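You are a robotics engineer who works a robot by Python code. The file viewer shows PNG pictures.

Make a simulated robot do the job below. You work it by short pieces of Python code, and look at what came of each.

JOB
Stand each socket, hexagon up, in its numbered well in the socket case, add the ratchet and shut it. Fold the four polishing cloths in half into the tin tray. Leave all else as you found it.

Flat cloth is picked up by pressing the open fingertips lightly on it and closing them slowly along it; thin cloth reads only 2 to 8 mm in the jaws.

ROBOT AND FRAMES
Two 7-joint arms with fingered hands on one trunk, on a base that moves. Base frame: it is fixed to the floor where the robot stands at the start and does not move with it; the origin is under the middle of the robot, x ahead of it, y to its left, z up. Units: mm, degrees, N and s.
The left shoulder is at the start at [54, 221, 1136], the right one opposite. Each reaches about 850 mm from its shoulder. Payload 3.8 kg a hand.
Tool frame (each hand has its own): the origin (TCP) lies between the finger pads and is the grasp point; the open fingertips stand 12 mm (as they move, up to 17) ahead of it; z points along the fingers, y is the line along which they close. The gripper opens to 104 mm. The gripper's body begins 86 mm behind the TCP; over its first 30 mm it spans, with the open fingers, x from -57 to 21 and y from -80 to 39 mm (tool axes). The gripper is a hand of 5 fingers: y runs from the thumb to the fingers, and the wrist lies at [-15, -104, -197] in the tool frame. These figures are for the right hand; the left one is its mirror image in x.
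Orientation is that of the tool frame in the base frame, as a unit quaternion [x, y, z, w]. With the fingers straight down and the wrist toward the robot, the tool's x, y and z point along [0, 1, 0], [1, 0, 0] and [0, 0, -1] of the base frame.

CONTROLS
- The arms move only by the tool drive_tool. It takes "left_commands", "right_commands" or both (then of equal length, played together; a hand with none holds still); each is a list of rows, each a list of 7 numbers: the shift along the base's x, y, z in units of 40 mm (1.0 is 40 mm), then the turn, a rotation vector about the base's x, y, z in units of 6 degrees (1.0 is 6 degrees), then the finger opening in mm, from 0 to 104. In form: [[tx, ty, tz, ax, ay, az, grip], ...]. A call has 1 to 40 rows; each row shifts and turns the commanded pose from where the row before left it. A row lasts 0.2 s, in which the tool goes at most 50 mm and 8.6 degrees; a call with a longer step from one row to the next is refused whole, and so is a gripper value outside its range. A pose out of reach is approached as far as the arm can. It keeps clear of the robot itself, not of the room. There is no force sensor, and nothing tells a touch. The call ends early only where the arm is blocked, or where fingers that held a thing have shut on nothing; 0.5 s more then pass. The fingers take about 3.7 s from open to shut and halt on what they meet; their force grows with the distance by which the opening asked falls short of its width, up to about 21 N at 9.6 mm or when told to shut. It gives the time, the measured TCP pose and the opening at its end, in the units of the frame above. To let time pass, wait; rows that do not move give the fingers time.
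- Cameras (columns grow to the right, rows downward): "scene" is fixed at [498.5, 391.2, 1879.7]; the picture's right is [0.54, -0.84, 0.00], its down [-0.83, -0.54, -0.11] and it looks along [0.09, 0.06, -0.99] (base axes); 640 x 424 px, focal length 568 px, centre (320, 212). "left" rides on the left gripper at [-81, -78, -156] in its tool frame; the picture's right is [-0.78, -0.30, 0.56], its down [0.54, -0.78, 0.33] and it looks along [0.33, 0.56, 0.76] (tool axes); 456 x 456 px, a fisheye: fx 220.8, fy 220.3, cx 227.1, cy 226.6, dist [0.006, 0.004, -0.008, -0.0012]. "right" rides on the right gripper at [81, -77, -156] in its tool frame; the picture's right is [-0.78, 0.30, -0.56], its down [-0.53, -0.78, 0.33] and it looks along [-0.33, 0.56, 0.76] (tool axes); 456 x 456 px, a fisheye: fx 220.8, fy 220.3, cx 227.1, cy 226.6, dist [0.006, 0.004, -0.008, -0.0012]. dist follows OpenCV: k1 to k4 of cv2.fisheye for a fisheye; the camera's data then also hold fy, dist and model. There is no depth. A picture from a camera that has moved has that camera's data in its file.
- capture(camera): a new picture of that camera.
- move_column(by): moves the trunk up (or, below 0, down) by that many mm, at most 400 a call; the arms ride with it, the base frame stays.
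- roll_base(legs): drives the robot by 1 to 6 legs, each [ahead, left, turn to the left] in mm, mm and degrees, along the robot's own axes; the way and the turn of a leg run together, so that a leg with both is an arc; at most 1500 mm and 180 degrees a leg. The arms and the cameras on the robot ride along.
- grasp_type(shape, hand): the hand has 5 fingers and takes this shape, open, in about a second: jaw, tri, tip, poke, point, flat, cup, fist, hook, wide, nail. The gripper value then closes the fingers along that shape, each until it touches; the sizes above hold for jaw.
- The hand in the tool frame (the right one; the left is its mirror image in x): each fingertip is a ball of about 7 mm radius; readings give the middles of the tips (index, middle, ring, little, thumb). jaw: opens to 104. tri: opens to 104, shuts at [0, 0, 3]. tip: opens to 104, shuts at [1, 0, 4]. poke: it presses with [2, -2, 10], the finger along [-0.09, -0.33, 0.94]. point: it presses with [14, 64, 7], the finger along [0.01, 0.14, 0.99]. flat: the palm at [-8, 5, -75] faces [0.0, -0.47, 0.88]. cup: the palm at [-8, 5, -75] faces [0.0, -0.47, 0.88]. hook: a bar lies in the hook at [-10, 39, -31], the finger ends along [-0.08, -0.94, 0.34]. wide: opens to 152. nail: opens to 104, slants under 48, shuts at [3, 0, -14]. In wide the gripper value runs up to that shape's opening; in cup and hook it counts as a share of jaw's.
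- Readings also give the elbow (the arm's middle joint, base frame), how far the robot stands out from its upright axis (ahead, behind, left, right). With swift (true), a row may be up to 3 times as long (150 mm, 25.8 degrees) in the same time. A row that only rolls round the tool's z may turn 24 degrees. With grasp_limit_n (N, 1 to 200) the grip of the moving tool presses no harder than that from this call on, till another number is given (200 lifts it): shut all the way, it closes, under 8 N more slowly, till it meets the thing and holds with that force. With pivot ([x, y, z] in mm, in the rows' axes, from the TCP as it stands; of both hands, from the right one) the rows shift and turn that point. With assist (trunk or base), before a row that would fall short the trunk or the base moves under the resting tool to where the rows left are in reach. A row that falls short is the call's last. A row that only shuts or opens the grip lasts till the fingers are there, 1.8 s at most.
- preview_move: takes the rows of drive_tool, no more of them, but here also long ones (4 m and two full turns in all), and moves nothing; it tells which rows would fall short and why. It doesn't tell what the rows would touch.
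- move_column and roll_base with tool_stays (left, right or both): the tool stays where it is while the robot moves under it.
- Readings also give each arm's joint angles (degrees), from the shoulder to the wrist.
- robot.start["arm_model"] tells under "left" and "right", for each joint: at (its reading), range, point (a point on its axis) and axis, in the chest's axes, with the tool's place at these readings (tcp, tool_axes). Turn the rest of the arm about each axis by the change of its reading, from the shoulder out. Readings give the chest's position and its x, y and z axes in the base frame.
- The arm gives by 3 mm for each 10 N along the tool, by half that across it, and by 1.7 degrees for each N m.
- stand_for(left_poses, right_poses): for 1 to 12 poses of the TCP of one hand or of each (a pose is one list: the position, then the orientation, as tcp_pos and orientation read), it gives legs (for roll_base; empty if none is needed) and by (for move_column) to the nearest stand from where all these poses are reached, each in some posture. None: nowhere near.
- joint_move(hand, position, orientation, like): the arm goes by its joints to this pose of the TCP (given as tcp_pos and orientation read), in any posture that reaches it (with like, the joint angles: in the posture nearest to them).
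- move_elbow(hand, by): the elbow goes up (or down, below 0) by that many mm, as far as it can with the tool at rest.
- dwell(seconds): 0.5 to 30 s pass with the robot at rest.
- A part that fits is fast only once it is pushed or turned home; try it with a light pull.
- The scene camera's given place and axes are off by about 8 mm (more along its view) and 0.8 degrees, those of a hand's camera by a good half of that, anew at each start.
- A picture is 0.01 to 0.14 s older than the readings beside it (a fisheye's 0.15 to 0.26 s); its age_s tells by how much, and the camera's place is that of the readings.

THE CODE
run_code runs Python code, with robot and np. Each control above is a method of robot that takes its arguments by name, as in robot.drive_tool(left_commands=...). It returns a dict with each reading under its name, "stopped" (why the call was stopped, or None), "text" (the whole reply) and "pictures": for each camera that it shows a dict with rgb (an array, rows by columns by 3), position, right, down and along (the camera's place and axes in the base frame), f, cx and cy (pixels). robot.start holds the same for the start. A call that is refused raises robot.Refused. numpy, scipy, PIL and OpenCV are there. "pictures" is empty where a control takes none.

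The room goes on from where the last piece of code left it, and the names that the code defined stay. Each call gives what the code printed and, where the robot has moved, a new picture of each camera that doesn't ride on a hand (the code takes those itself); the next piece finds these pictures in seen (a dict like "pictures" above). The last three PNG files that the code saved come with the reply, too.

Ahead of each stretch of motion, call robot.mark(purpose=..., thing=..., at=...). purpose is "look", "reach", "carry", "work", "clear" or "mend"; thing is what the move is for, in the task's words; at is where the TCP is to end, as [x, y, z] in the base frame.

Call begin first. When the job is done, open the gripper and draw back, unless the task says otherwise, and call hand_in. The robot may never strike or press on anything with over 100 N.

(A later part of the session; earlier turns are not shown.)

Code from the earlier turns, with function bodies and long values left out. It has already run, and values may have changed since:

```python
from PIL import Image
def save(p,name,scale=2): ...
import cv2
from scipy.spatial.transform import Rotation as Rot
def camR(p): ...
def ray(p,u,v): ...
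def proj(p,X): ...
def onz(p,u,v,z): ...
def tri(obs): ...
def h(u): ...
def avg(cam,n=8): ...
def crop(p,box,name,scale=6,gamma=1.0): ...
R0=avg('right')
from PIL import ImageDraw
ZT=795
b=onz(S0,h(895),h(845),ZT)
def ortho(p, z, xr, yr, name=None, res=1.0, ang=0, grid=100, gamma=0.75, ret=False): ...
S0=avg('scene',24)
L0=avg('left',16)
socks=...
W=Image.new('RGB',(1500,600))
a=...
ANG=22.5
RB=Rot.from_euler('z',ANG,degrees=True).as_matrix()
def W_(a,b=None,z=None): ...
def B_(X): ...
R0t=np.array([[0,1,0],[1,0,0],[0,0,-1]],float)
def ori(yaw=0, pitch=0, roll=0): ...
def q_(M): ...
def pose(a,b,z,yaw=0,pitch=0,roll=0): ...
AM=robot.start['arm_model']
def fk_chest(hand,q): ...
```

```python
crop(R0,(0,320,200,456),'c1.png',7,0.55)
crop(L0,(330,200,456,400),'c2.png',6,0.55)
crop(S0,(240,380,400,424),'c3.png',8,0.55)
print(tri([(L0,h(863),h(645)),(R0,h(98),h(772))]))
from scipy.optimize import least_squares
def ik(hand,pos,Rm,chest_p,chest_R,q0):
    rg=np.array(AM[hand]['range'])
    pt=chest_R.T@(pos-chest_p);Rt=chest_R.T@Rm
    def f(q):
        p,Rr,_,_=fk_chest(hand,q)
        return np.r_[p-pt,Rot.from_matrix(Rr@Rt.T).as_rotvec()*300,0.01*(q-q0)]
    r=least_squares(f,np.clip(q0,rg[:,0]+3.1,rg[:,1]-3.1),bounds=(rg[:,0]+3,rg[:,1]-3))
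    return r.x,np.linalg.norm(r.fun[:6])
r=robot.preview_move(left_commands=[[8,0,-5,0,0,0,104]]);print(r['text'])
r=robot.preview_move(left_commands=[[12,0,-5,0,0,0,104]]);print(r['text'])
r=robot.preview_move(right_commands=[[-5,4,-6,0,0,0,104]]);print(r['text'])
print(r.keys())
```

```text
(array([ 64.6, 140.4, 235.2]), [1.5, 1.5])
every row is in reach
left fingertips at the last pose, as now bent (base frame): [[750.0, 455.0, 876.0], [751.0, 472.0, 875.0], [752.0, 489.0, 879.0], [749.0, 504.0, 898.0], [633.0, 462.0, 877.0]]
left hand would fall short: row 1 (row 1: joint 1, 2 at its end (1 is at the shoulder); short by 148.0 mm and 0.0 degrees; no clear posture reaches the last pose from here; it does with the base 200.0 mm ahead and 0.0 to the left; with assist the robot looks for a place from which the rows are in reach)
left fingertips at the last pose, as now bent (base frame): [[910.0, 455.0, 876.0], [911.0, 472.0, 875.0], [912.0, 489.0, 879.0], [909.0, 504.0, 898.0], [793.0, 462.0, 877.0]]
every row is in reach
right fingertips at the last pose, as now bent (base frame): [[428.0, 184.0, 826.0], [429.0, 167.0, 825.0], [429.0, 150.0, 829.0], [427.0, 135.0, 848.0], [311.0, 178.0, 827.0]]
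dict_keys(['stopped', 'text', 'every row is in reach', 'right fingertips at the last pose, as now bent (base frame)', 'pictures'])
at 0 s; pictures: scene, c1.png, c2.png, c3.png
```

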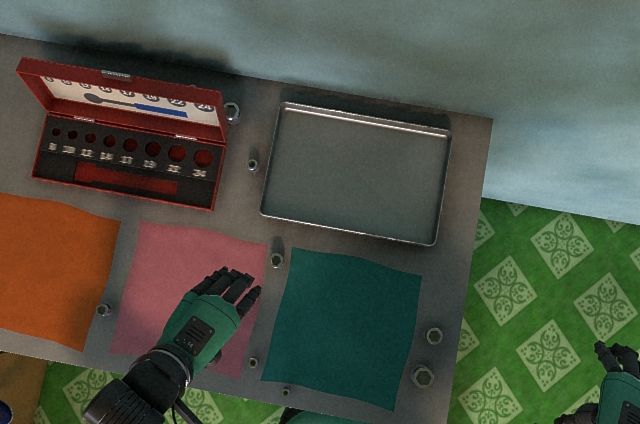

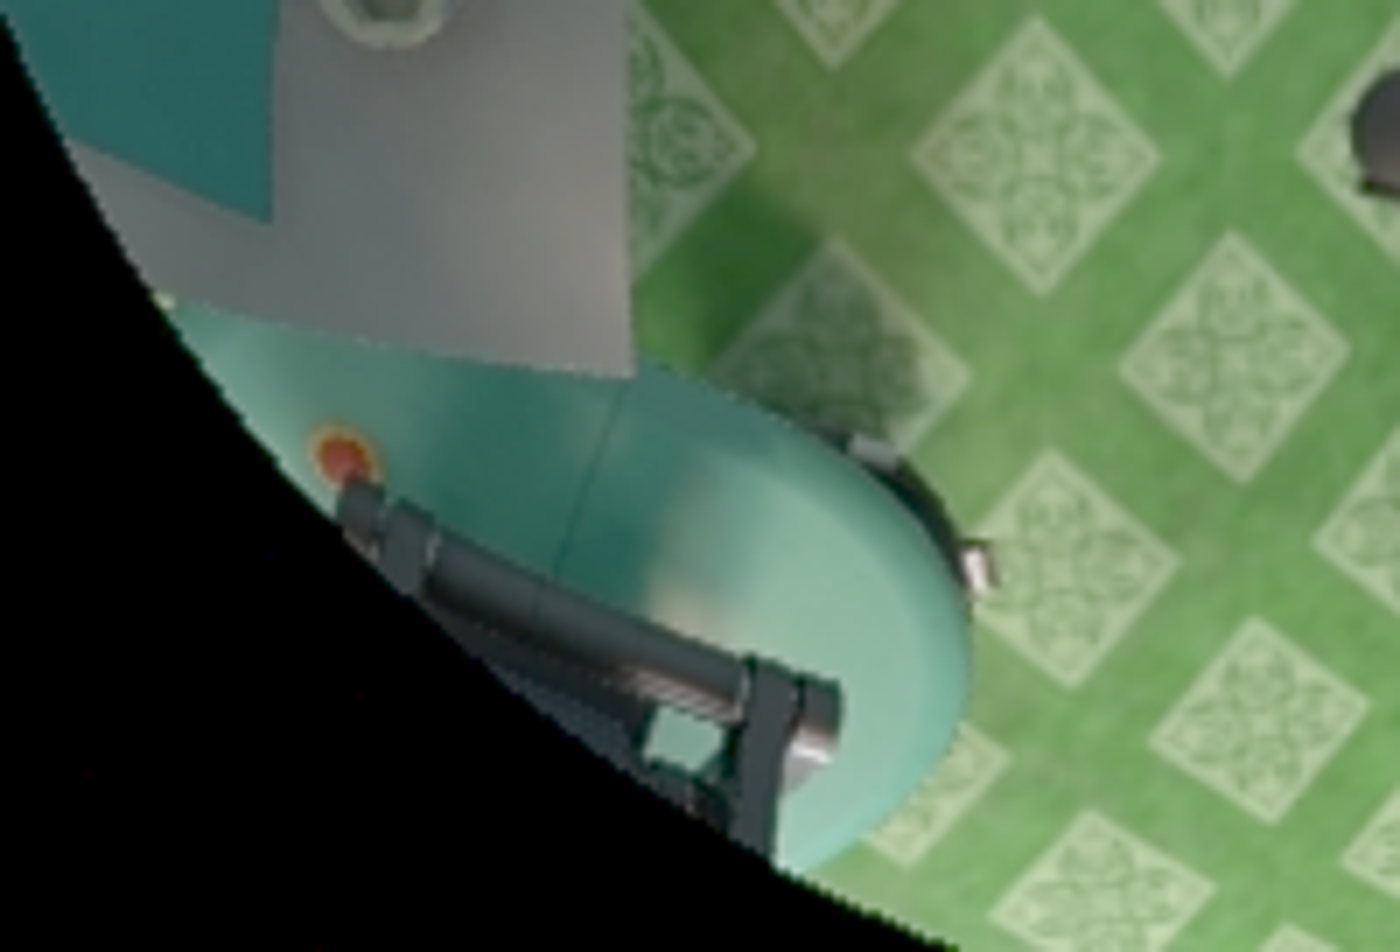

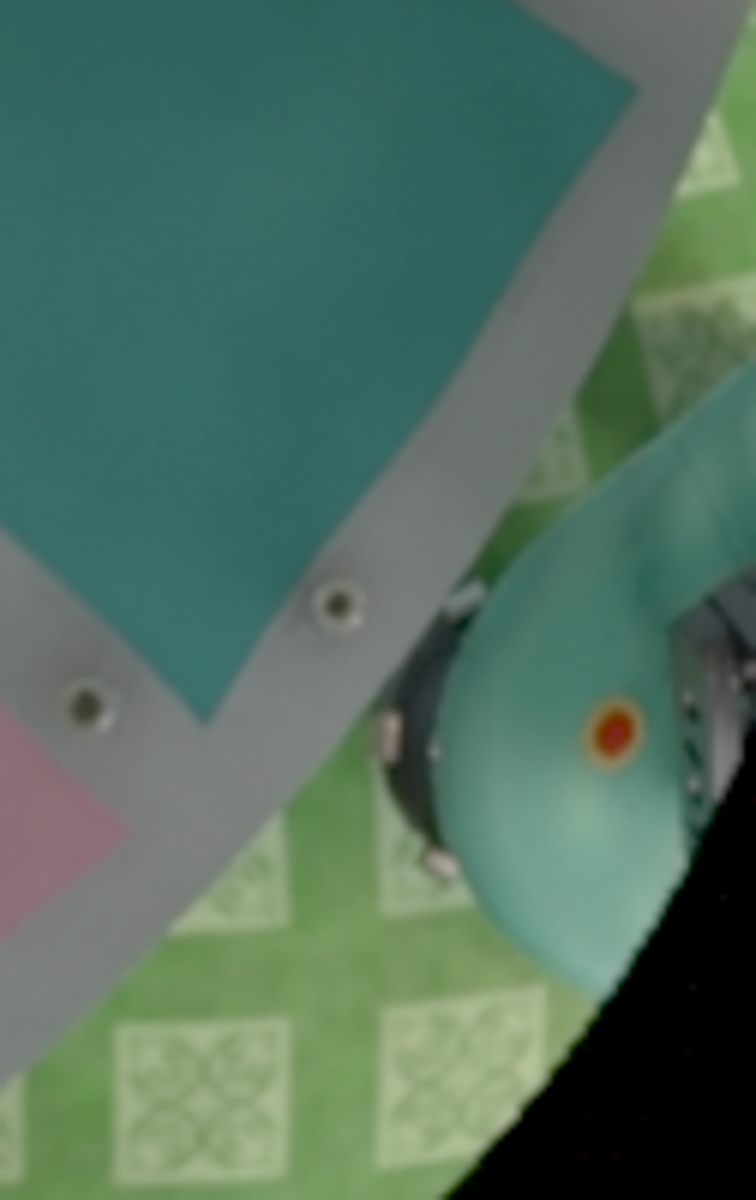

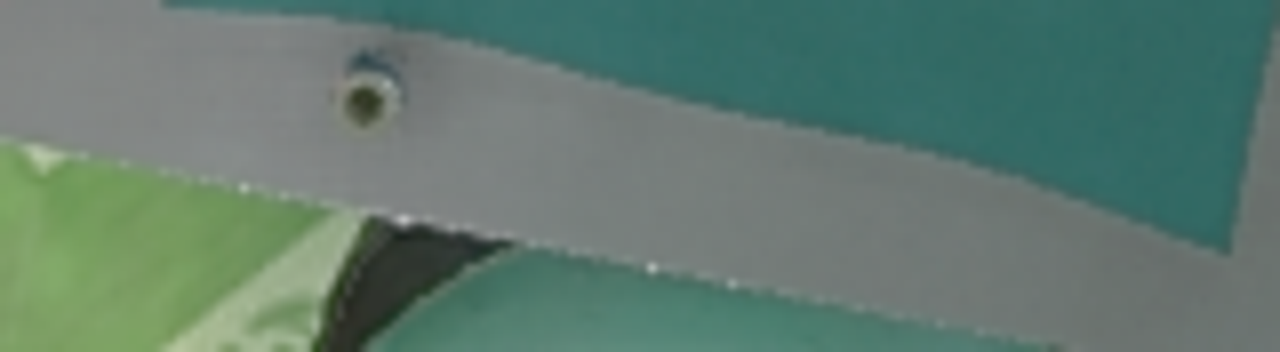

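```python
for z in (120,200):
    print(z)
    for (u,v) in [(640,355),(880,450),(985,565),(965,700),(800,870)]: print(' R',onz(R0,u/7,320+v/7,z))
    for (u,v) in [(750,370),(560,490),(462,597),(385,735),(440,865),(600,1000)]: print(' L',onz(L0,330+u/6,200+v/6,z))
a=ortho(L0,150,(-300,600),(-500,1300),None,res=1.5,ang=0);b=ortho(R0,150,(-300,600),(-500,1300),None,res=1.5,ang=0)
Wm=Image.new('RGB',(a.width,a.height*2));Wm.paste(a,(0,0));Wm.paste(b,(0,a.height));Wm.save('c1.png')
```

```text
120
 R [201.1 -17.4 120. ]
 R [ 204.4 -192.1  120. ]
 R [ 143.5 -291.6  120. ]
 R [  26.4 -312.8  120. ]
 R [-177.6 -240.5  120. ]
 L [ 198.3 -144.4  120. ]
 L [227.2  58.8 120. ]
 L [204.5 171.6 120. ]
 L [144.9 274.4 120. ]
 L [ 25.8 276.1 120. ]
 L [-164.4  193.5  120. ]
200
 R [222.4  -8.8 200. ]
 R [ 225.4 -170.9  200. ]
 R [ 168.9 -263.2  200. ]
 R [  60.3 -282.8  200. ]
 R [-128.9 -215.8  200. ]
 L [ 205.1 -106.6  200. ]
 L [231.9  82.  200. ]
 L [210.9 186.7 200. ]
 L [155.6 282.1 200. ]
 L [ 45.  283.7 200. ]
 L [-131.5  207.   200. ]
at 0 s; pictures: c1.png
```

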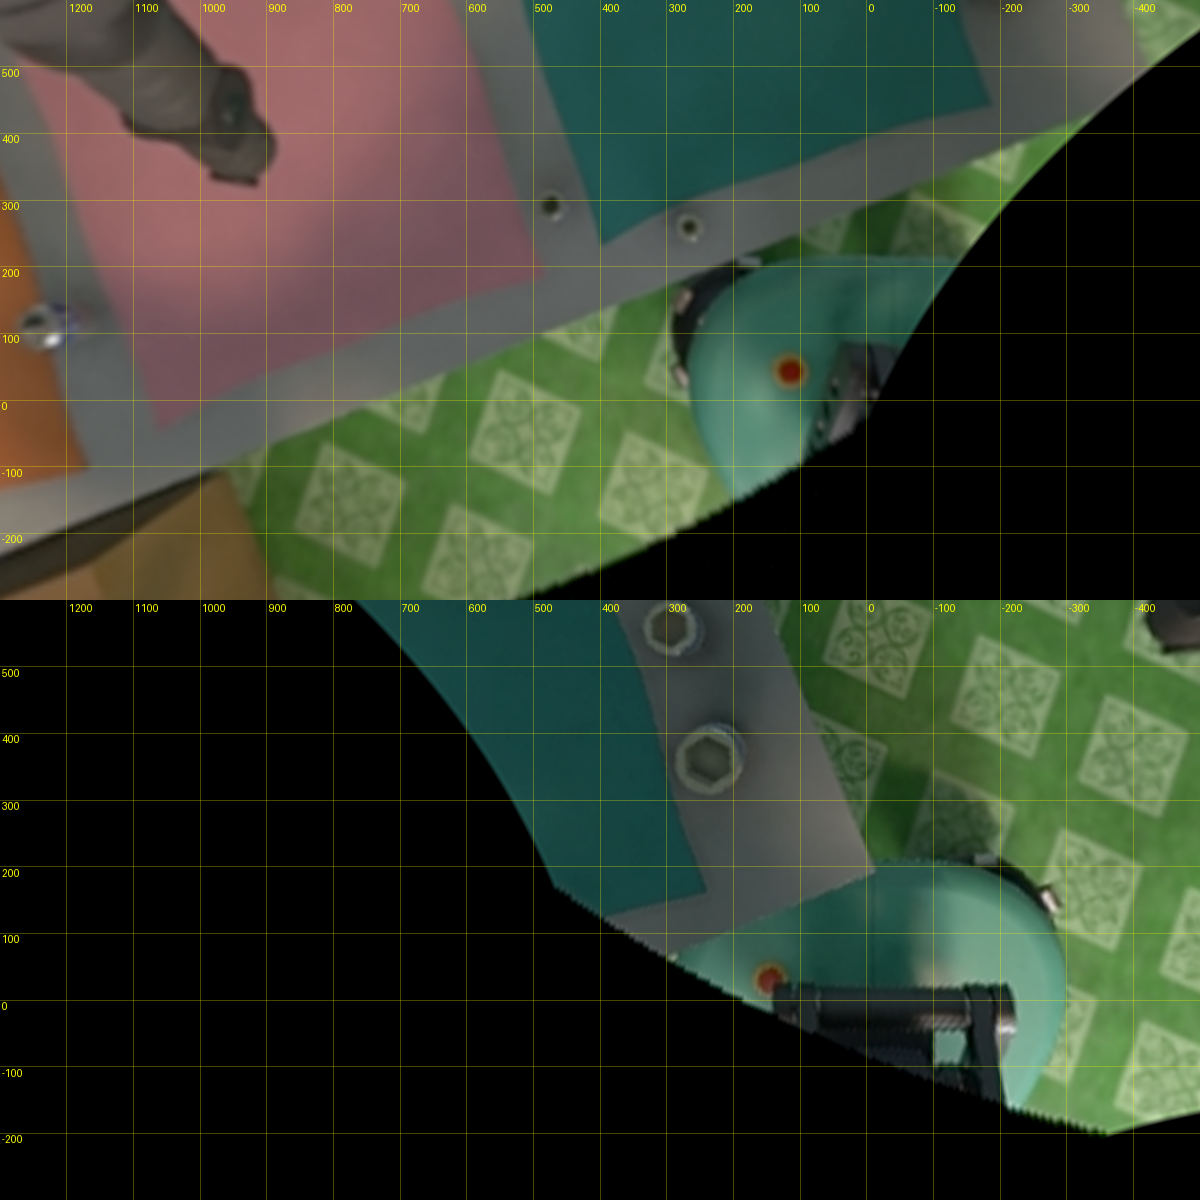

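```python
ST=dict(robot.start)
def upd(r):
    for k,v in r.items():
        if k not in('pictures',): ST[k]=v
    if r.get('stopped'): print('STOPPED:',r['stopped'])
    return r
def leg_to(a,b,head=0):
    x,y,hd=ST['robot x, y, heading']
    D=W_(a,b,0)[:2]-np.array([x,y]); th=np.radians(ANG+head-hd)
    k=1 if abs(th)<1e-6 else (th/2)/np.sin(th/2)
    an=-(np.radians(hd)+th/2);c,s=np.cos(an),np.sin(an)
    v=k*np.array([c*D[0]-s*D[1],s*D[0]+c*D[1]])
    return [float(v[0]),float(v[1]),float(np.degrees(th))]
def status():
    x,y,hd=ST['robot x, y, heading'];print('t',ST['time'],'base',B_([x,y,0])[:2],round(hd-ANG,2),'chest',B_(ST['chest position']),'bow',round(np.degrees(np.arcsin(-ST['chest axes'][0][2])),1))
    for hnd in('left','right'):
        M=RB.T@Rot.from_quat(ST[hnd+'_orientation']).as_matrix()@R0t.T
        e=Rot.from_matrix(M).as_euler('ZXY',degrees=True)
        print(hnd,B_(ST[hnd+'_tcp_pos']),'yaw/pitch/roll',np.array([e[0],-e[2],e[1]]),'grip',ST[hnd+'_grip_width'],ST[hnd+'_shape'],'q',np.array(ST[hnd+'_joint angles']),'elb',B_(ST[hnd+'_elbow']))
LOG=[]
def shot(cam,n=6,tag=''):
    p=avg(cam,n);p['cam']=cam;p['tag']=tag
    if cam!='scene':
        p['tcp']=np.array(ST[cam+'_tcp_pos']);p['Rt']=Rot.from_quat(ST[cam+'_orientation']).as_matrix();p['q']=np.array(ST[cam+'_joint angles']);p['grip']=ST[cam+'_grip_width'];p['tips']=np.array(ST[cam+'_fingertips'])
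    p['base']=list(ST['robot x, y, heading']);p['id']=len(LOG);LOG.append(p);return p
for p,c in((S0,'scene'),(L0,'left'),(R0,'right')):
    p['cam']=c;p['tag']='start';p['id']=len(LOG);p['base']=list(ST['robot x, y, heading']);LOG.append(p)
    if c!='scene':
        p['tcp']=np.array(ST[c+'_tcp_pos']);p['Rt']=Rot.from_quat(ST[c+'_orientation']).as_matrix();p['q']=np.array(ST[c+'_joint angles'])
def show(p,name,scale=2,gamma=0.75):
    crop(p,(0,0,p['rgb'].shape[1],p['rgb'].shape[0]),name,scale,gamma)
lg=leg_to(115,380);print(lg)
robot.mark(purpose='reach',thing='sockets and socket case',at=[float(x) for x in W_(685,398,1069)])
r=upd(robot.roll_base(legs=[lg]));print(r['text']);status()
L1=shot('left',8);R1=shot('right',8);S1=shot('scene',12)
show(L1,'c1.png');show(R1,'c2.png')
```

```text
[38.48993669529235, 398.69041551271636, 22.5]
time: 3.2
left_tcp_pos: [128.9, 962.8, 1078.2]
left_orientation: [0.559, 0.829, 0.001, 0.002]
left_grip_width: 103.7
left_shape: jaw
left_fingertips: [[-6.4, 57.5, 4.0], [10.6, 59.1, 3.7], [27.9, 60.2, -0.2], [43.1, 57.0, -18.7], [0.0, -58.8, 2.8]]
left_joint angles: [-14.2, 66.9, 64.3, 120.3, 81.6, -97.5, 8.9]
left_elbow: [-202.2, 868.1, 1048.1]
right_tcp_pos: [480.1, 628.5, 1068.9]
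right_orientation: [0.558, 0.83, -0.003, 0.002]
right_grip_width: 103.7
right_shape: jaw
right_fingertips: [[5.4, 57.8, 2.8], [-11.0, 59.0, 4.2], [-28.1, 59.3, 0.0], [-43.2, 56.9, -19.6], [0.2, -59.4, 2.7]]
right_joint angles: [100.8, 16.9, -71.0, 88.1, -123.7, 95.6, -116.1]
right_elbow: [382.0, 265.8, 1156.0]
trunk travel left (down, up): [-215.0, 241.0]
robot x, y, heading: [-38.5, 395.4, 22.5]
stands out: [640.0, 360.0, 560.0, 350.0]
chest position: [-26.1, 400.3, 1142.1]
chest axes: [[0.9138, 0.3763, -0.153], [-0.3809, 0.9246, -0.001], [0.1411, 0.0592, 0.9882]]
t 3.2 base [115.7 380. ] 0.0 chest [ 129.1  379.8 1142.1] bow 8.8
left [ 487.5  840.2 1078.2] yaw/pitch/roll [-0.5  0.2 -0.1] grip 103.7 jaw q [-14.2  66.9  64.3 120.3  81.6 -97.5   8.9] elb [ 145.4  879.4 1048.1]
right [ 684.1  396.9 1068.9] yaw/pitch/roll [-0.3 -0.2 -0.4] grip 103.7 jaw q [ 100.8   16.9  -71.    88.1 -123.7   95.6 -116.1] elb [ 454.6   99.4 1156. ]
at 3 s; pictures: scene, c1.png, c2.png
```

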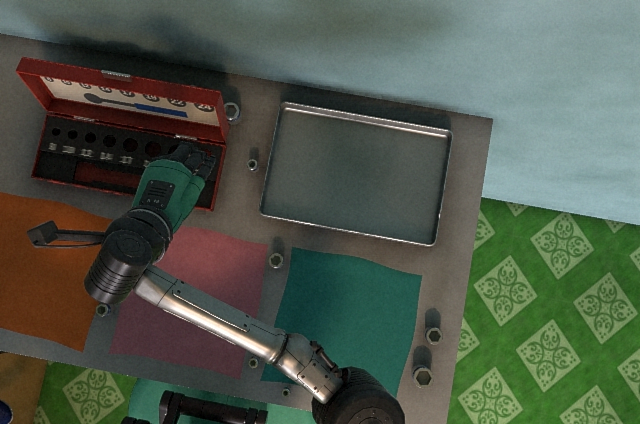

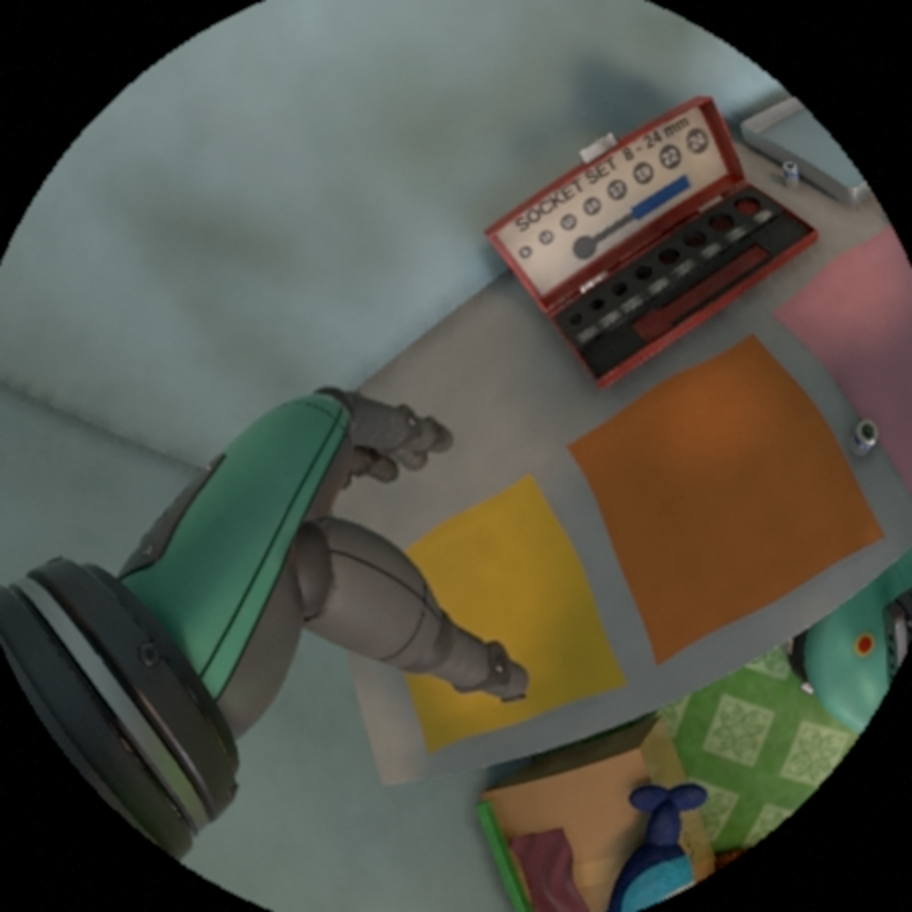

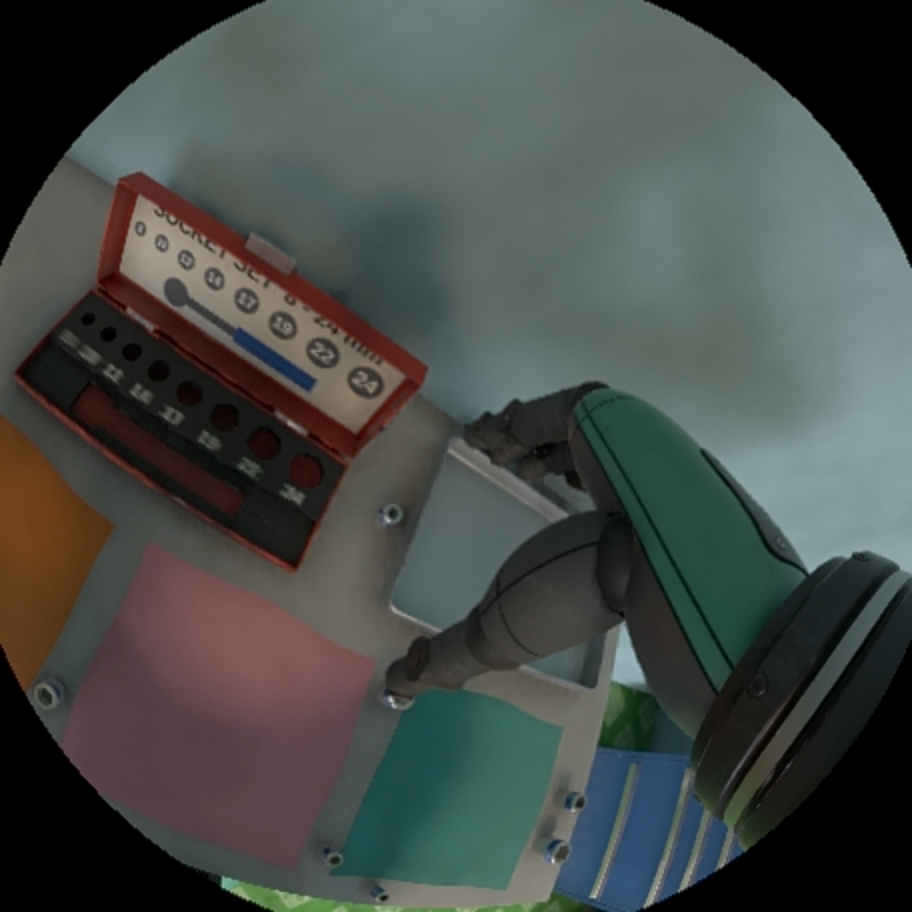

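```python
L1=shot('left',24);R1=shot('right',24)
crop(L1,(235,35,425,205),'c1.png',7,0.65)
crop(R1,(0,75,230,295),'c2.png',6,0.6)
def patch(p,c,half=25,res=0.25):
    aa=np.arange(half,-half-1e-6,-res)+c[0];bb=np.arange(half,-half-1e-6,-res)+c[1]
    A,Bq=np.meshgrid(aa,bb,indexing='ij')
    X=W_(np.stack([A,Bq,np.full_like(A,c[2])],-1))
    uv=proj(p,X).astype(np.float32)
    return cv2.remap(p['rgb'].astype(np.float32),uv[...,0],uv[...,1],cv2.INTER_CUBIC),A,Bq
corners={'g_fr':(646,-22,1,-1),'g_nr':(390,-8,-1,-1),'g_nl':(402,245,-1,1),'g_fl':(656,230,1,1),
'p_fr':(654,277,1,-1),'p_nr':(398,284,-1,-1),'p_nl':(403,535,-1,1),'p_fl':(658,527,1,1),
'o_fr':(650,565,1,-1),'o_nr':(397,584,-1,-1),'o_nl':(414,838,-1,1),'o_fl':(668,820,1,1),
'y_fr':(665,868,1,-1),'y_nr':(410,875,-1,-1),'y_nl':(415,1125,-1,1),'y_fl':(668,1125,1,1)}
views=[S0,L0,R0,L1,R1]
Wm=Image.new('RGB',(16*100,5*100))
for j,p in enumerate(views):
    for i,(k,c) in enumerate(corners.items()):
        im,_,_=patch(p,(c[0],c[1],795),30,0.6)
        Wm.paste(Image.fromarray((255*np.clip(im/255,0,1)**0.7).astype(np.uint8)).resize((98,98)),(i*100,j*100))
Wm.save('c3.png')
```

```text
at 3 s; pictures: c1.png, c2.png, c3.png
```

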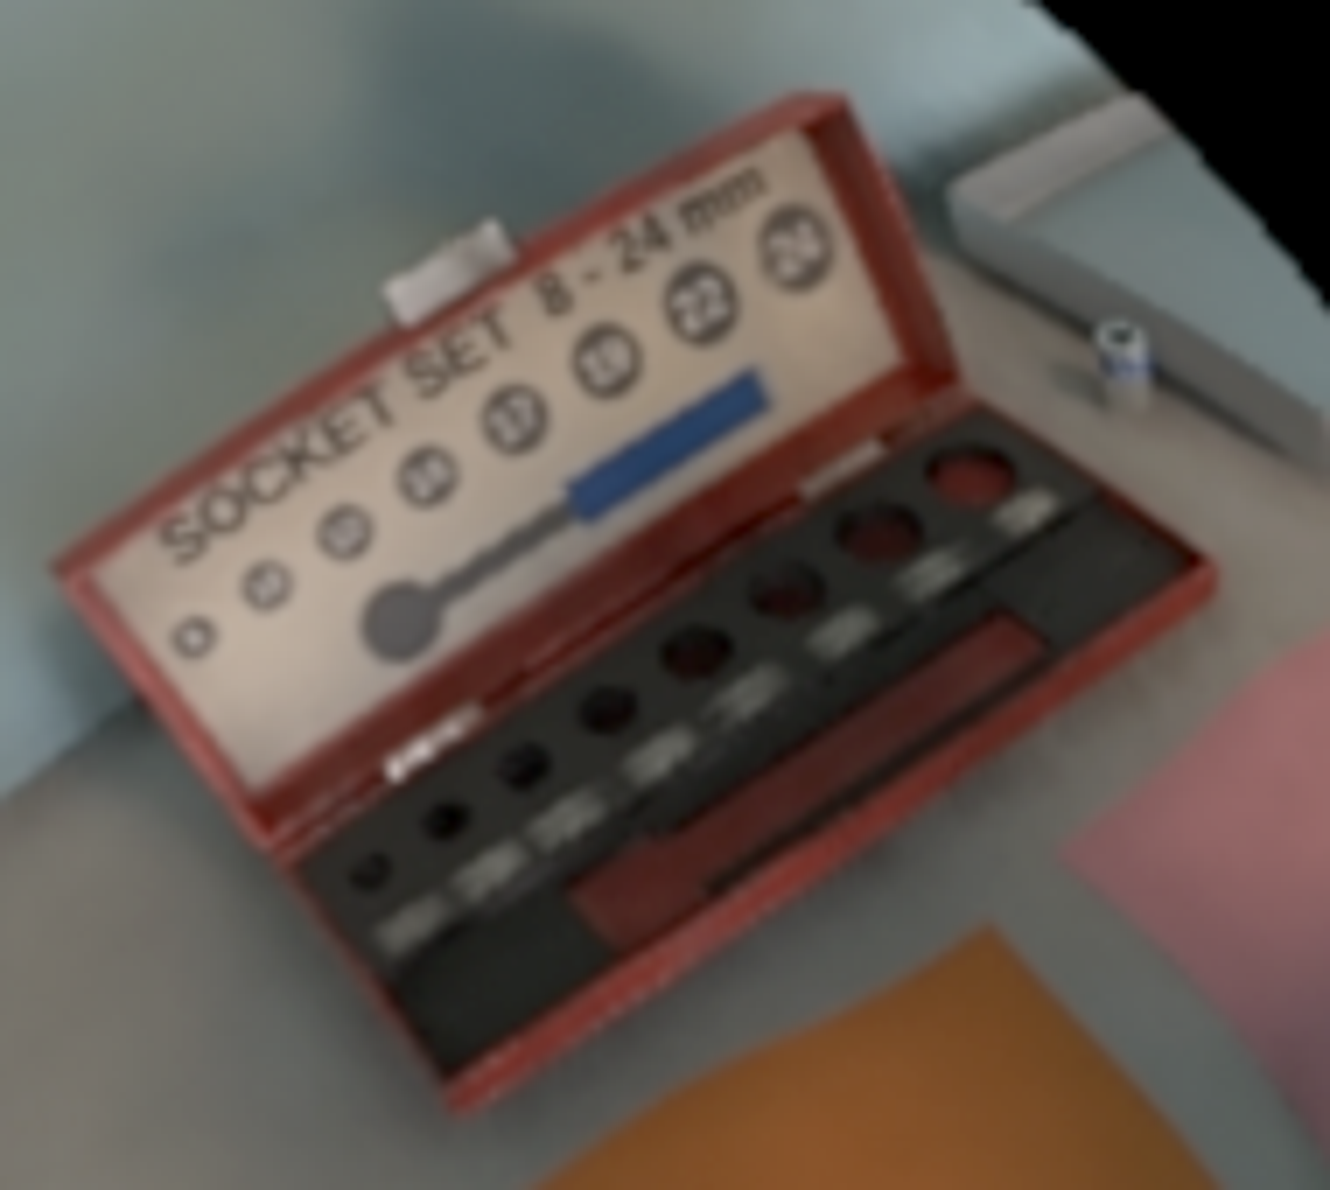

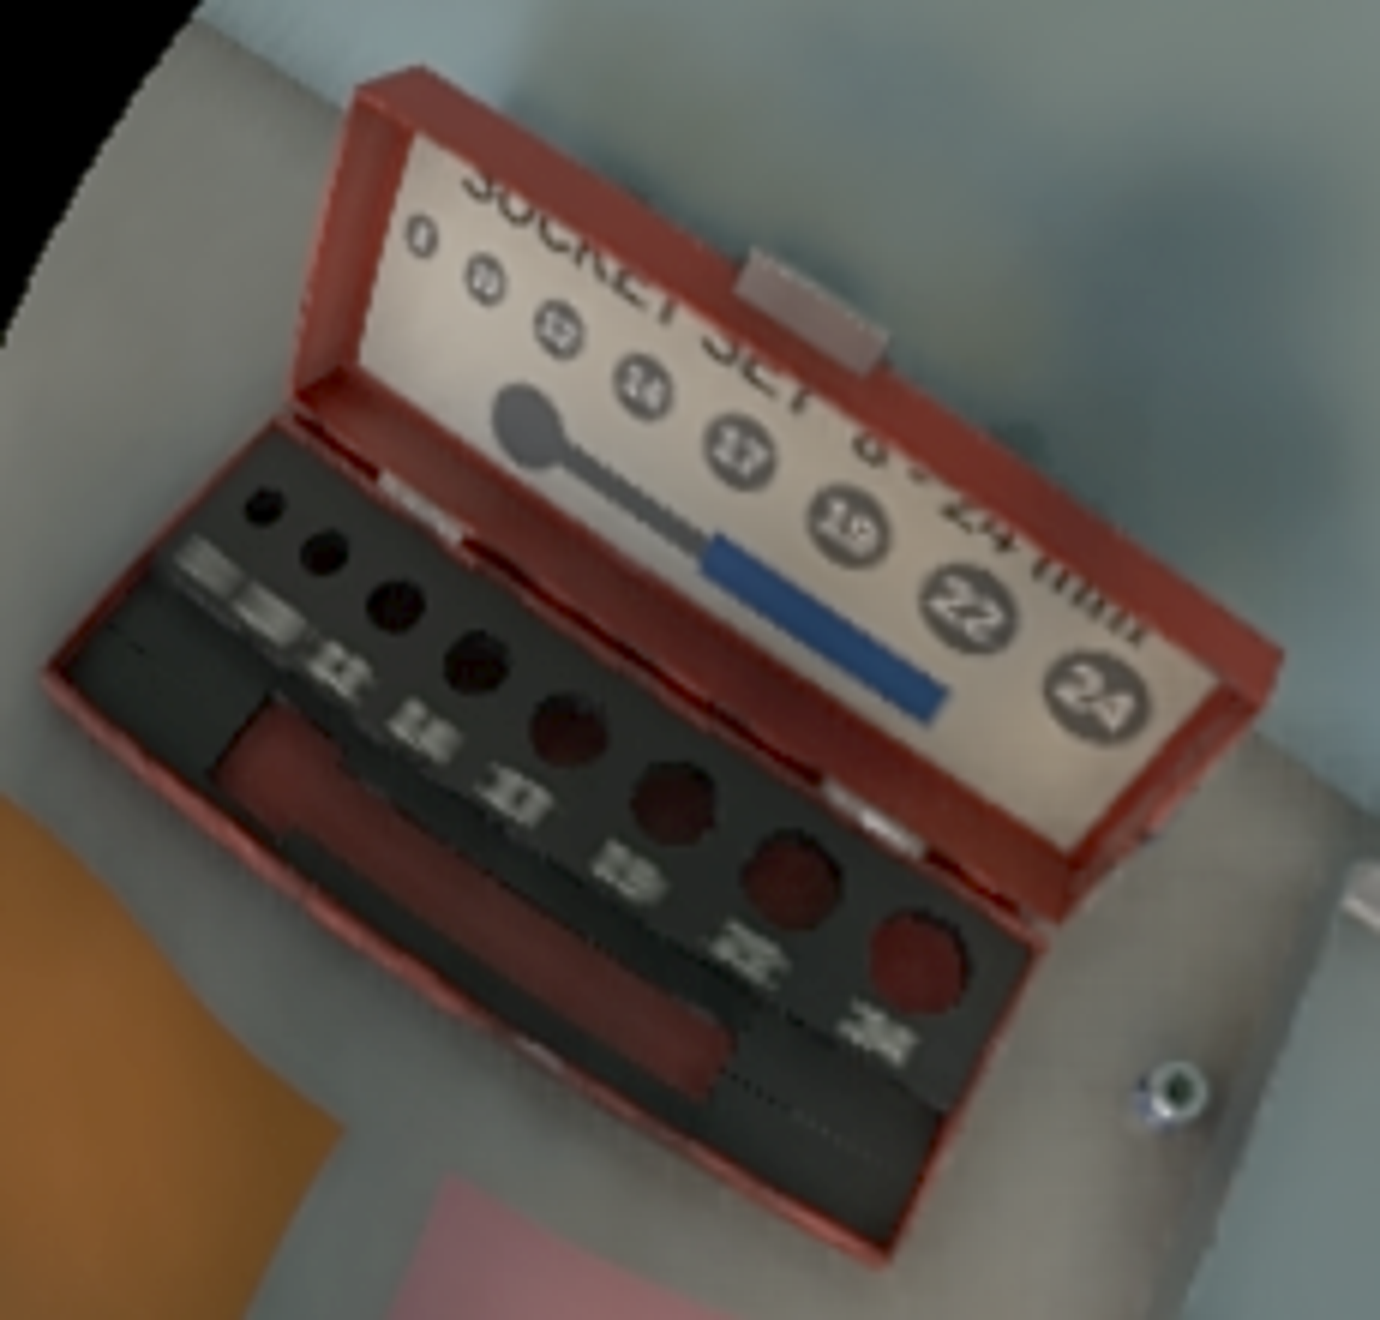

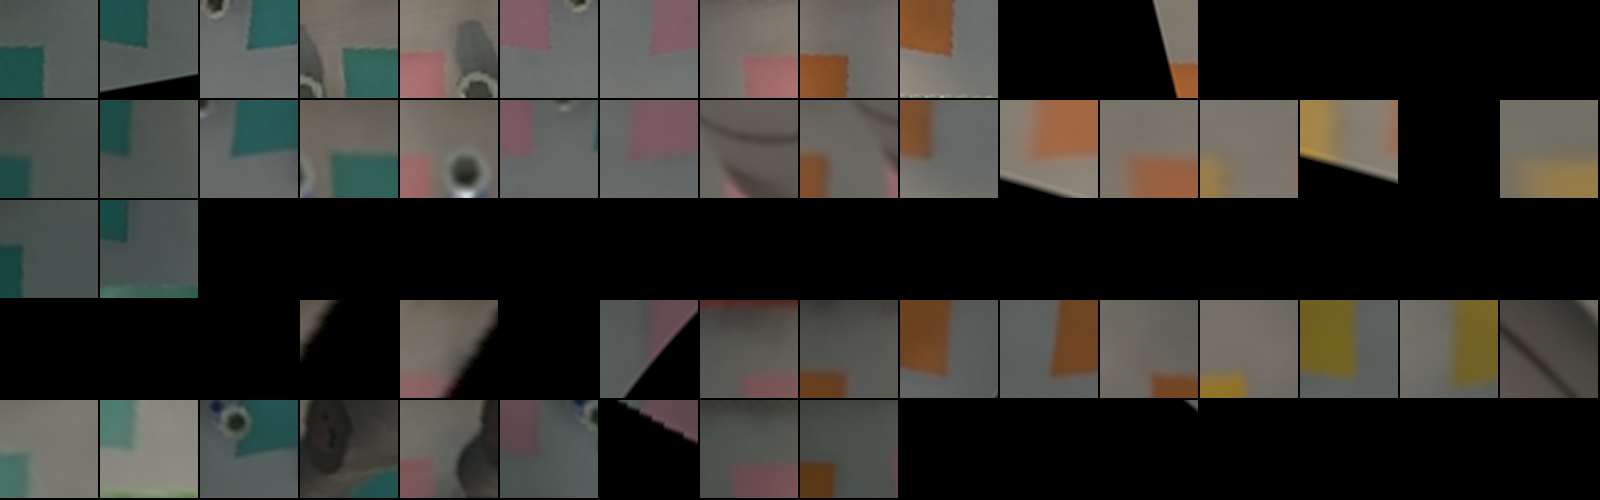

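```python
LOG[3]=L1;L1['id']=3;LOG[4]=R1;R1['id']=4
del LOG[6:]
def findcorner(p,c,z=795):
    a0,b0,sa,sb=c; cc=np.array([a0,b0],float)
    for it in range(4):
        im,A,Bq=patch(p,(cc[0],cc[1],z),32 if it==0 else 24,0.25)
        ch=np.stack([im[...,0]-im[...,1],im[...,2]-im[...,1],im.mean(-1)*0.6],-1)
        U=-(A-cc[0])*sa;V=-(Bq-cc[1])*sb
        m=16 if it==0 else 6
        cin=np.median(ch[(U>m)&(V>m)],0);cout=np.median(ch[(U<-m)|(V<-m)],0)
        d=cin-cout; f=((ch-cout)@d)/(d@d)
        if it==0:
            msk=(f>0.5).astype(np.uint8);n,lab=cv2.connectedComponents(msk)
            l=np.bincount(lab[(U>m)&(V>m)].ravel()).argmax()
            s=np.where(lab==l,U+V,1e9);i=np.unravel_index(s.argmin(),s.shape);cc=np.array([A[i],Bq[i]]);continue
        # edge 1: U const, runs along V
        e1=[];e2=[]
        from scipy.ndimage import map_coordinates as mc
        t=np.arange(-6,6.01,0.25)
        def samp(u,v): return mc(f,[(24+sa*u)/0.25,(24+sb*v)/0.25],order=1)
        for w in np.arange(6,20,1.):
            for e,pr in((e1,samp(t,np.full_like(t,w))),(e2,samp(np.full_like(t,w),t))):
                lo,hi=pr[:4].mean(),pr[-4:].mean()
                if hi-lo<0.5: continue
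                e.append((w,6-np.trapezoid((pr-lo)/(hi-lo),t)))
        if len(e1)<6 or len(e2)<6: return None
        k1=np.polyfit(*np.array(e1).T,1);k2=np.polyfit(*np.array(e2).T,1)
        u,v=np.linalg.solve([[1,-k1[0]],[-k2[0],1]],[k1[1],k2[1]])
        cc=cc-np.array([sa*u,sb*v])
    return cc
vis={0:'g_fr g_nr g_nl g_fl p_fr p_nr p_nl p_fl o_fr o_nr',1:'g_fr g_nr g_nl g_fl p_fr p_nr p_nl o_fr o_nr o_nl o_fl y_fr',2:'g_fr g_nr',3:'p_fl o_fr o_nr o_nl o_fl y_fr y_nr y_nl',4:'g_fr g_nr p_fr p_nr p_fl o_fr'}
OBS=[]
for i,s_ in vis.items():
    for k in s_.split():
        cc=findcorner(LOG[i],corners[k])
        print(i,k,cc)
        if cc is not None: OBS.append((i,k,*proj(LOG[i],W_(cc[0],cc[1],795)),0.3))
def cp(box,sc,u,v): return (box[0]+(u+0.5)/sc-0.5,box[1]+(v+0.5)/sc-0.5)
man={0:((0,40),5,{'w8':(281,458),'w10':(363,472),'w12':(452,489),'w14':(547,506),'w17':(652,524),'w19':(765,545),'w22':(886,567),'w24':(1016,591),'c_fr':(1067,855),'c_fl':(157,689),'l_il':(80,157),'l_ol':(111,85),'l_or':(1102,257),'d_head':(469,290),'bl_l':(680,329),'bl_r':(935,375),'s_hfl':(388,604),'s_tfr':(889,712),'s_tnr':(882,775),'s_hnl':(364,700)}),
3:((235,35),7,{'w8':(370,872),'w10':(445,820),'w12':(523,765),'w14':(607,708),'w17':(695,650),'w19':(786,590),'w22':(878,531),'w24':(970,473),'c_fr':(1218,563),'c_fl':(450,1100),'l_il':(52,572),'l_ir':(845,93),'d_head':(401,622),'bl_l':(577,505),'bl_r':(763,388),'n8':(195,637),'n10':(267,585),'n12':(345,531),'n14':(428,475),'n17':(515,418),'n19':(606,360),'n22':(700,303),'n24':(794,247),'tab_l':(383,290),'tab_r':(497,221)}),
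4:((0,75),6,{'w8':(263,507),'w10':(324,553),'w12':(396,606),'w14':(476,662),'w17':(568,728),'w19':(674,802),'w22':(793,879),'w24':(920,961),'c_fr':(888,1268),'c_fl':(40,678),'l_il':(357,88),'l_ol':(421,65),'l_or':(1286,652),'l_ir':(1268,705),'d_head':(528,426),'bl_l':(706,552),'bl_r':(940,708),'n8':(421,236),'n10':(485,279),'n12':(559,330),'n14':(644,388),'n17':(739,452),'n19':(848,526),'n22':(969,608),'n24':(1098,697),'tab_l':(750,250),'tab_r':(887,338)})}
for i,(bx,sc,dd) in man.items():
    for k,(u,v) in dd.items(): OBS.append((i,k,*cp(bx,sc,u,v),0.3 if k[0] in 'wnd' else 0.6))
```

```text
0 g_fr [646.8 -18.9]
0 g_nr [390.8  -6.8]
0 g_nl [401.6 245.8]
0 g_fl [656.3 234.7]
0 p_fr [652.3 279.9]
0 p_nr [396.6 283.3]
0 p_nl [398.8 534.9]
0 p_fl [652.5 530.4]
0 o_fr [646.1 566. ]
0 o_nr [392.6 582.6]
1 g_fr [640.5 -10.5]
1 g_nr [385.    4.3]
1 g_nl [397. 256.]
1 g_fl [653.5 241.9]
1 p_fr [650.6 287.2]
1 p_nr [392.2 293.3]
1 p_nl [395.5 547.8]
1 o_fr [646.8 579.2]
1 o_nr [390.4 596.3]
1 o_nl [406.  849.1]
1 o_fl [663.2 831.5]
1 y_fr [658.6 884.9]
2 g_fr [647.9  -5.5]
2 g_nr [394.4   5.7]
3 p_fl [641.9 531.1]
3 o_fr [635.6 566.3]
3 o_nr [380.  585.6]
3 o_nl [396.3 837.7]
3 o_fl [651.8 819. ]
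3 y_fr [649.2 870.9]
3 y_nr [391.6 870.4]
3 y_nl [ 391.  1123.7]
4 g_fr [643.  -9.]
4 g_nr [389.4   1.7]
4 p_fr [648.1 287.8]
4 p_nr [393.5 289.4]
4 p_fl [647.9 539. ]
4 o_fr [641.7 573.1]
at 3 s; pictures: none, as the robot has not moved
```

```python
CAL={'scene':np.zeros(6),'left':np.zeros(6),'right':np.zeros(6)}
def corrected(p,cal=None,dv=None):
    cal=CAL if cal is None else cal
    c=cal[p['cam']];Rc=camR(p);q=dict(p)
    pos=np.array(p['position'])+Rc.T@c[:3]
    Rn=Rot.from_rotvec(np.radians(c[3:])).as_matrix().T@Rc
    if dv is not None:
        Rd=Rot.from_rotvec(np.radians(dv[3:])).as_matrix()
        pos=p['tcp']+Rd@(pos-p['tcp'])+dv[:3];Rn=Rn@Rd.T
    q['position']=pos;q['right'],q['down'],q['along']=Rn
    return q
PT={}
def bundle(verbose=True,sv=(2.0,0.3)):
    global DV
    names=sorted({o[1] for o in OBS if sum(1 for x in OBS if x[1]==o[1])>1 or o[1][:2] in('g_','p_','o_','y_')})
    ob=[o for o in OBS if o[1] in names]
    vids=sorted({o[0] for o in ob if LOG[o[0]]['cam']!='scene'})
    X0=[]
    for k in names:
        if k in PT: X0.append(PT[k]);continue
        oo=[(corrected(LOG[o[0]]),o[2],o[3]) for o in ob if o[1]==k]
        X0.append(B_(onz(oo[0][0],oo[0][1],oo[0][2],795) if k[:2] in('g_','p_','o_','y_') else tri(oo)[0]))
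    x0=np.r_[CAL['scene'],CAL['left'],CAL['right'],np.zeros(6*len(vids)),np.ravel(X0)]
    byv={}
    for o in ob: byv.setdefault(o[0],[]).append(o)
    idx={i:np.array([names.index(o[1]) for o in v]) for i,v in byv.items()}
    uvs={i:np.array([o[2:5] for o in v]) for i,v in byv.items()}
    groups=[[j for j,k in enumerate(names) if k[:2] in('g_','p_','o_','y_')],[j for j,k in enumerate(names) if k[0]=='w'],[j for j,k in enumerate(names) if k[:2]=='c_'],[j for j,k in enumerate(names) if k[0]=='n'],[j for j,k in enumerate(names) if k[:2]=='s_']]
    def unpack(x):
        cal={'scene':x[:6],'left':x[6:12],'right':x[12:18]}
        dv={i:x[18+6*j:24+6*j] for j,i in enumerate(vids)}
        return cal,dv,x[18+6*len(vids):].reshape(-1,3)
    def f(x):
        cal,dv,X=unpack(x);r=[];XW=W_(X)
        for i in byv:
            q=corrected(LOG[i],cal,dv.get(i))
            r.append(((proj(q,XW[idx[i]])-uvs[i][:,:2])/uvs[i][:,2:]).ravel())
        r.append(cal['scene']/np.array([6,6,10,.6,.6,.6]))
        for c in('left','right'): r.append(cal[c]/np.array([3,3,4,.35,.35,.35]))
        for i in vids: r.append(dv[i]/np.array([sv[0]]*3+[sv[1]]*3))
        for g in groups:
            if g: r.append((X[g,2]-X[g,2].mean())/0.2)
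        return np.concatenate(r)
    rs=least_squares(f,x0,loss='soft_l1',f_scale=2)
    cal,DV,X=unpack(rs.x);CAL.update(cal)
    for k,x in zip(names,X): PT[k]=x
    if verbose:
        for c in cal: print(c,np.array2string(cal[c],precision=2))
        for i in vids: print('view',i,LOG[i]['cam'],np.array2string(np.r_[B_(DV[i][:3]),DV[i][3:]],precision=2))
        for i in byv:
            e=proj(corrected(LOG[i],cal,DV.get(i)),W_(X[idx[i]]))-uvs[i][:,:2]
            print(i,'rms',round(float(np.sqrt((e**2).mean())),2),[(names[j],np.round(x,1).tolist()) for j,x in zip(idx[i],e) if np.abs(x).max()>0.8])
        for k in names: print(k,PT[k])
bundle()
```

```text
scene [ 2.53  6.6   6.72  0.2  -0.71 -0.19]
left [-1.15 -1.11  4.47 -0.26  0.01 -0.56]
right [ 1.35  0.84 -2.26  0.   -0.01 -0.09]
view 1 left [-0.07  0.22  1.   -0.1   0.18  0.18]
view 2 right [-1.01 -0.3   0.55 -0.03  0.12  0.07]
view 3 left [ 1.27  0.27 -1.34 -0.01 -0.09  0.2 ]
view 4 right [ 0.39  0.19  0.08  0.09 -0.07  0.01]
0 rms 0.16 []
1 rms 0.15 []
2 rms 0.04 []
3 rms 0.27 [('l_il', [1.9, 0.5])]
4 rms 0.18 []
bl_l [855.  577.9 841.8]
bl_r [856.  480.3 840.7]
c_fl [688.3 753.4 813.4]
c_fr [690.2 401.7 813.4]
d_head [856.3 660.7 840.1]
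g_fl [651.7 243.6 800.1]
g_fr [643.   -6.2 800.1]
g_nl [399.5 253.7 800.1]
g_nr [390.8   4.5 800.1]
l_il [852.6 752.5 944.5]
l_ir [855.5 402.8 941.3]
l_ol [882.  753.7 934.7]
l_or [883.2 403.9 935. ]
n10 [866.1 695.8 882.4]
n12 [866.  660.6 882.4]
n14 [866.1 622.6 882.4]
n17 [866.3 582.3 882.4]
n19 [866.7 538.2 882.4]
n22 [867.  490.6 882.4]
n24 [867.3 439.6 882.4]
n8 [865.8 728.3 882.4]
o_fl [652.  820.5 800.1]
o_fr [640.  572.6 800.1]
o_nl [401.  835.6 800.1]
o_nr [388.4 588.2 800.1]
p_fl [646.6 537.9 800.1]
p_fr [647.5 288.4 800.1]
p_nl [394.6 540.7 800.1]
p_nr [394.4 290.5 800.1]
tab_l [873.5 603.9 953.3]
tab_r [874.2 554.1 953.4]
w10 [784.7 695.7 815.5]
w12 [784.8 660.4 815.5]
w14 [785.1 623.1 815.6]
w17 [785.1 582.2 815.5]
w19 [785.  537.9 815.5]
w22 [785.2 490.5 815.5]
w24 [785.1 439.9 815.5]
w8 [784.4 728.3 815.5]
y_fr [647.9 871.4 800.1]
y_nl [ 392.2 1114.3  800.1]
y_nr [396.1 867.5 800.1]
at 3 s; pictures: none, as the robot has not moved
```

```python
def cur(hand):
    return B_(ST[hand+'_tcp_pos']),Rot.from_quat(ST[hand+'_orientation']).as_matrix()
def onerow(hand,pos,Rm,grip=60):
    p0,R_=cur(hand)
    return [*(W_(np.array(pos)-p0)/40),*(np.degrees(Rot.from_matrix(Rm@R_.T).as_rotvec())/6),grip]
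def prev(hand,pos,Rm):
    r=robot.preview_move(**{hand+'_commands':[[float(x) for x in onerow(hand,pos,Rm)]]});return r['text'].split('\n')[0]
for a in (780,810,840,870,900,930,960):
    print(a,prev('right',(a,250,810),ori(0,0)))
Sc=corrected(S0)
def ringfit(p,c,r0,z):
    best=None
    from scipy.ndimage import map_coordinates as mc
    g=p['rgb'].astype(float).mean(-1);th=np.linspace(0,2*np.pi,48,endpoint=False)
    def val(x,r):
        uv=proj(p,W_(np.stack([x[0]+r*np.cos(th),x[1]+r*np.sin(th),np.full_like(th,z)],-1)))
        return np.minimum(mc(g,[uv[:,1],uv[:,0]],order=1),130).mean()
    from scipy.optimize import minimize
    f=lambda x:-(val(x,r0*0.88)-0.6*val(x,r0*0.62)-0.4*val(x,r0*1.2))
    st=min([np.array(c[:2])+[i,j] for i in range(-4,5) for j in range(-4,5)],key=f)
    return minimize(f,st,method='Nelder-Mead',options={'initial_simplex':[st,st+[.5,0],st+[0,.5]]}).x
SZ={'A':19,'B':24,'C':8,'D':10,'E':17,'F':14,'G':12,'H':22}
OD={s:1.28*s+4 for s in SZ.values()}
for k,(u,v) in socks.items():
    c=B_(onz(Sc,u,v,830))
    print(k,c,ringfit(Sc,c,OD[SZ[k]]/2,830) if k in SZ else '')
for (u,v) in [(0,68),(500,154),(986,238)]: print('far edge',B_(onz(Sc,h(u),h(v),799)))
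for (u,v) in [(0,702),(560,815)]: print('near edge',B_(onz(Sc,h(u),h(v),799)))
Wm=Image.new('RGB',(1600,800))
for i,k in enumerate('ABCDEFGH'):
    c=B_(onz(Sc,*socks[k],830))
    for j,vi in enumerate((1,2,3,4)):
        q=corrected(LOG[vi],dv=DV[vi]);uv=proj(q,W_(c[0],c[1],815))
        u,v=np.round(uv).astype(int)
        if 13<u<443 and 13<v<443:
            a=(255*(q['rgb'][v-13:v+13,u-13:u+13]/255.)**0.65).astype(np.uint8)
            im=Image.fromarray(a).resize((200,200),Image.BICUBIC);d=ImageDraw.Draw(im)
            th=np.linspace(0,2*np.pi,24)
            cc=ringfit(Sc,c,OD[SZ[k]]/2,830)
            for z,col in((799,'red'),(830,'yellow')):
                w=proj(q,W_(np.stack([cc[0]+OD[SZ[k]]/2*np.cos(th),cc[1]+OD[SZ[k]]/2*np.sin(th),np.full_like(th,z)],-1)))
                for x,y in w: d.point(((x-u+13.5)*200/26,(y-v+13.5)*200/26),fill=col)
            Wm.paste(im,(i*200,j*200))
Wm.save('c1.png')
```

```text
780 every row is in reach
810 every row is in reach
840 every row is in reach
870 every row is in reach
900 right hand would fall short: row 1 (row 1: the arm is stretched; short by 33.0 mm and 0.0 degrees; the last pose is in reach with the trunk moved by -150.0 mm; with assist the robot looks for a place from which the rows are in reach)
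930 right hand would fall short: row 1 (row 1: the arm is stretched; short by 76.0 mm and 0.0 degrees; the last pose is in reach with the trunk moved by -100.0 mm; with assist the robot looks for a place from which the rows are in reach)
960 right hand would fall short: row 1 (row 1: the arm is stretched; short by 116.0 mm and 0.0 degrees; the last pose is in reach with the trunk moved by -200.0 mm; with assist the robot looks for a place from which the rows are in reach)
A [541.2 -40.6 830. ] [539.9 -41.1]
B [466.7 -33.  830. ] [463.8 -34.2]
C [394.  201.7 830. ] [392.4 202.7]
D [434.2 269.9 830. ] [433.3 271.1]
E [620.7 264.5 830. ] [620.1 264.5]
F [473.9 556.4 830. ] [473.9 559.3]
G [785.9 342.8 830. ] [787.4 344.1]
H [876.9 399.7 830. ] [880.8 404.5]
? [914.8 485.3 830. ] 
far edge [959.9 894.1 799. ]
far edge [962.7 387.1 799. ]
far edge [965.  -91.8 799. ]
near edge [361.4 740.6 799. ]
near edge [359.  208.8 799. ]
at 3 s; pictures: scene, c1.png
```

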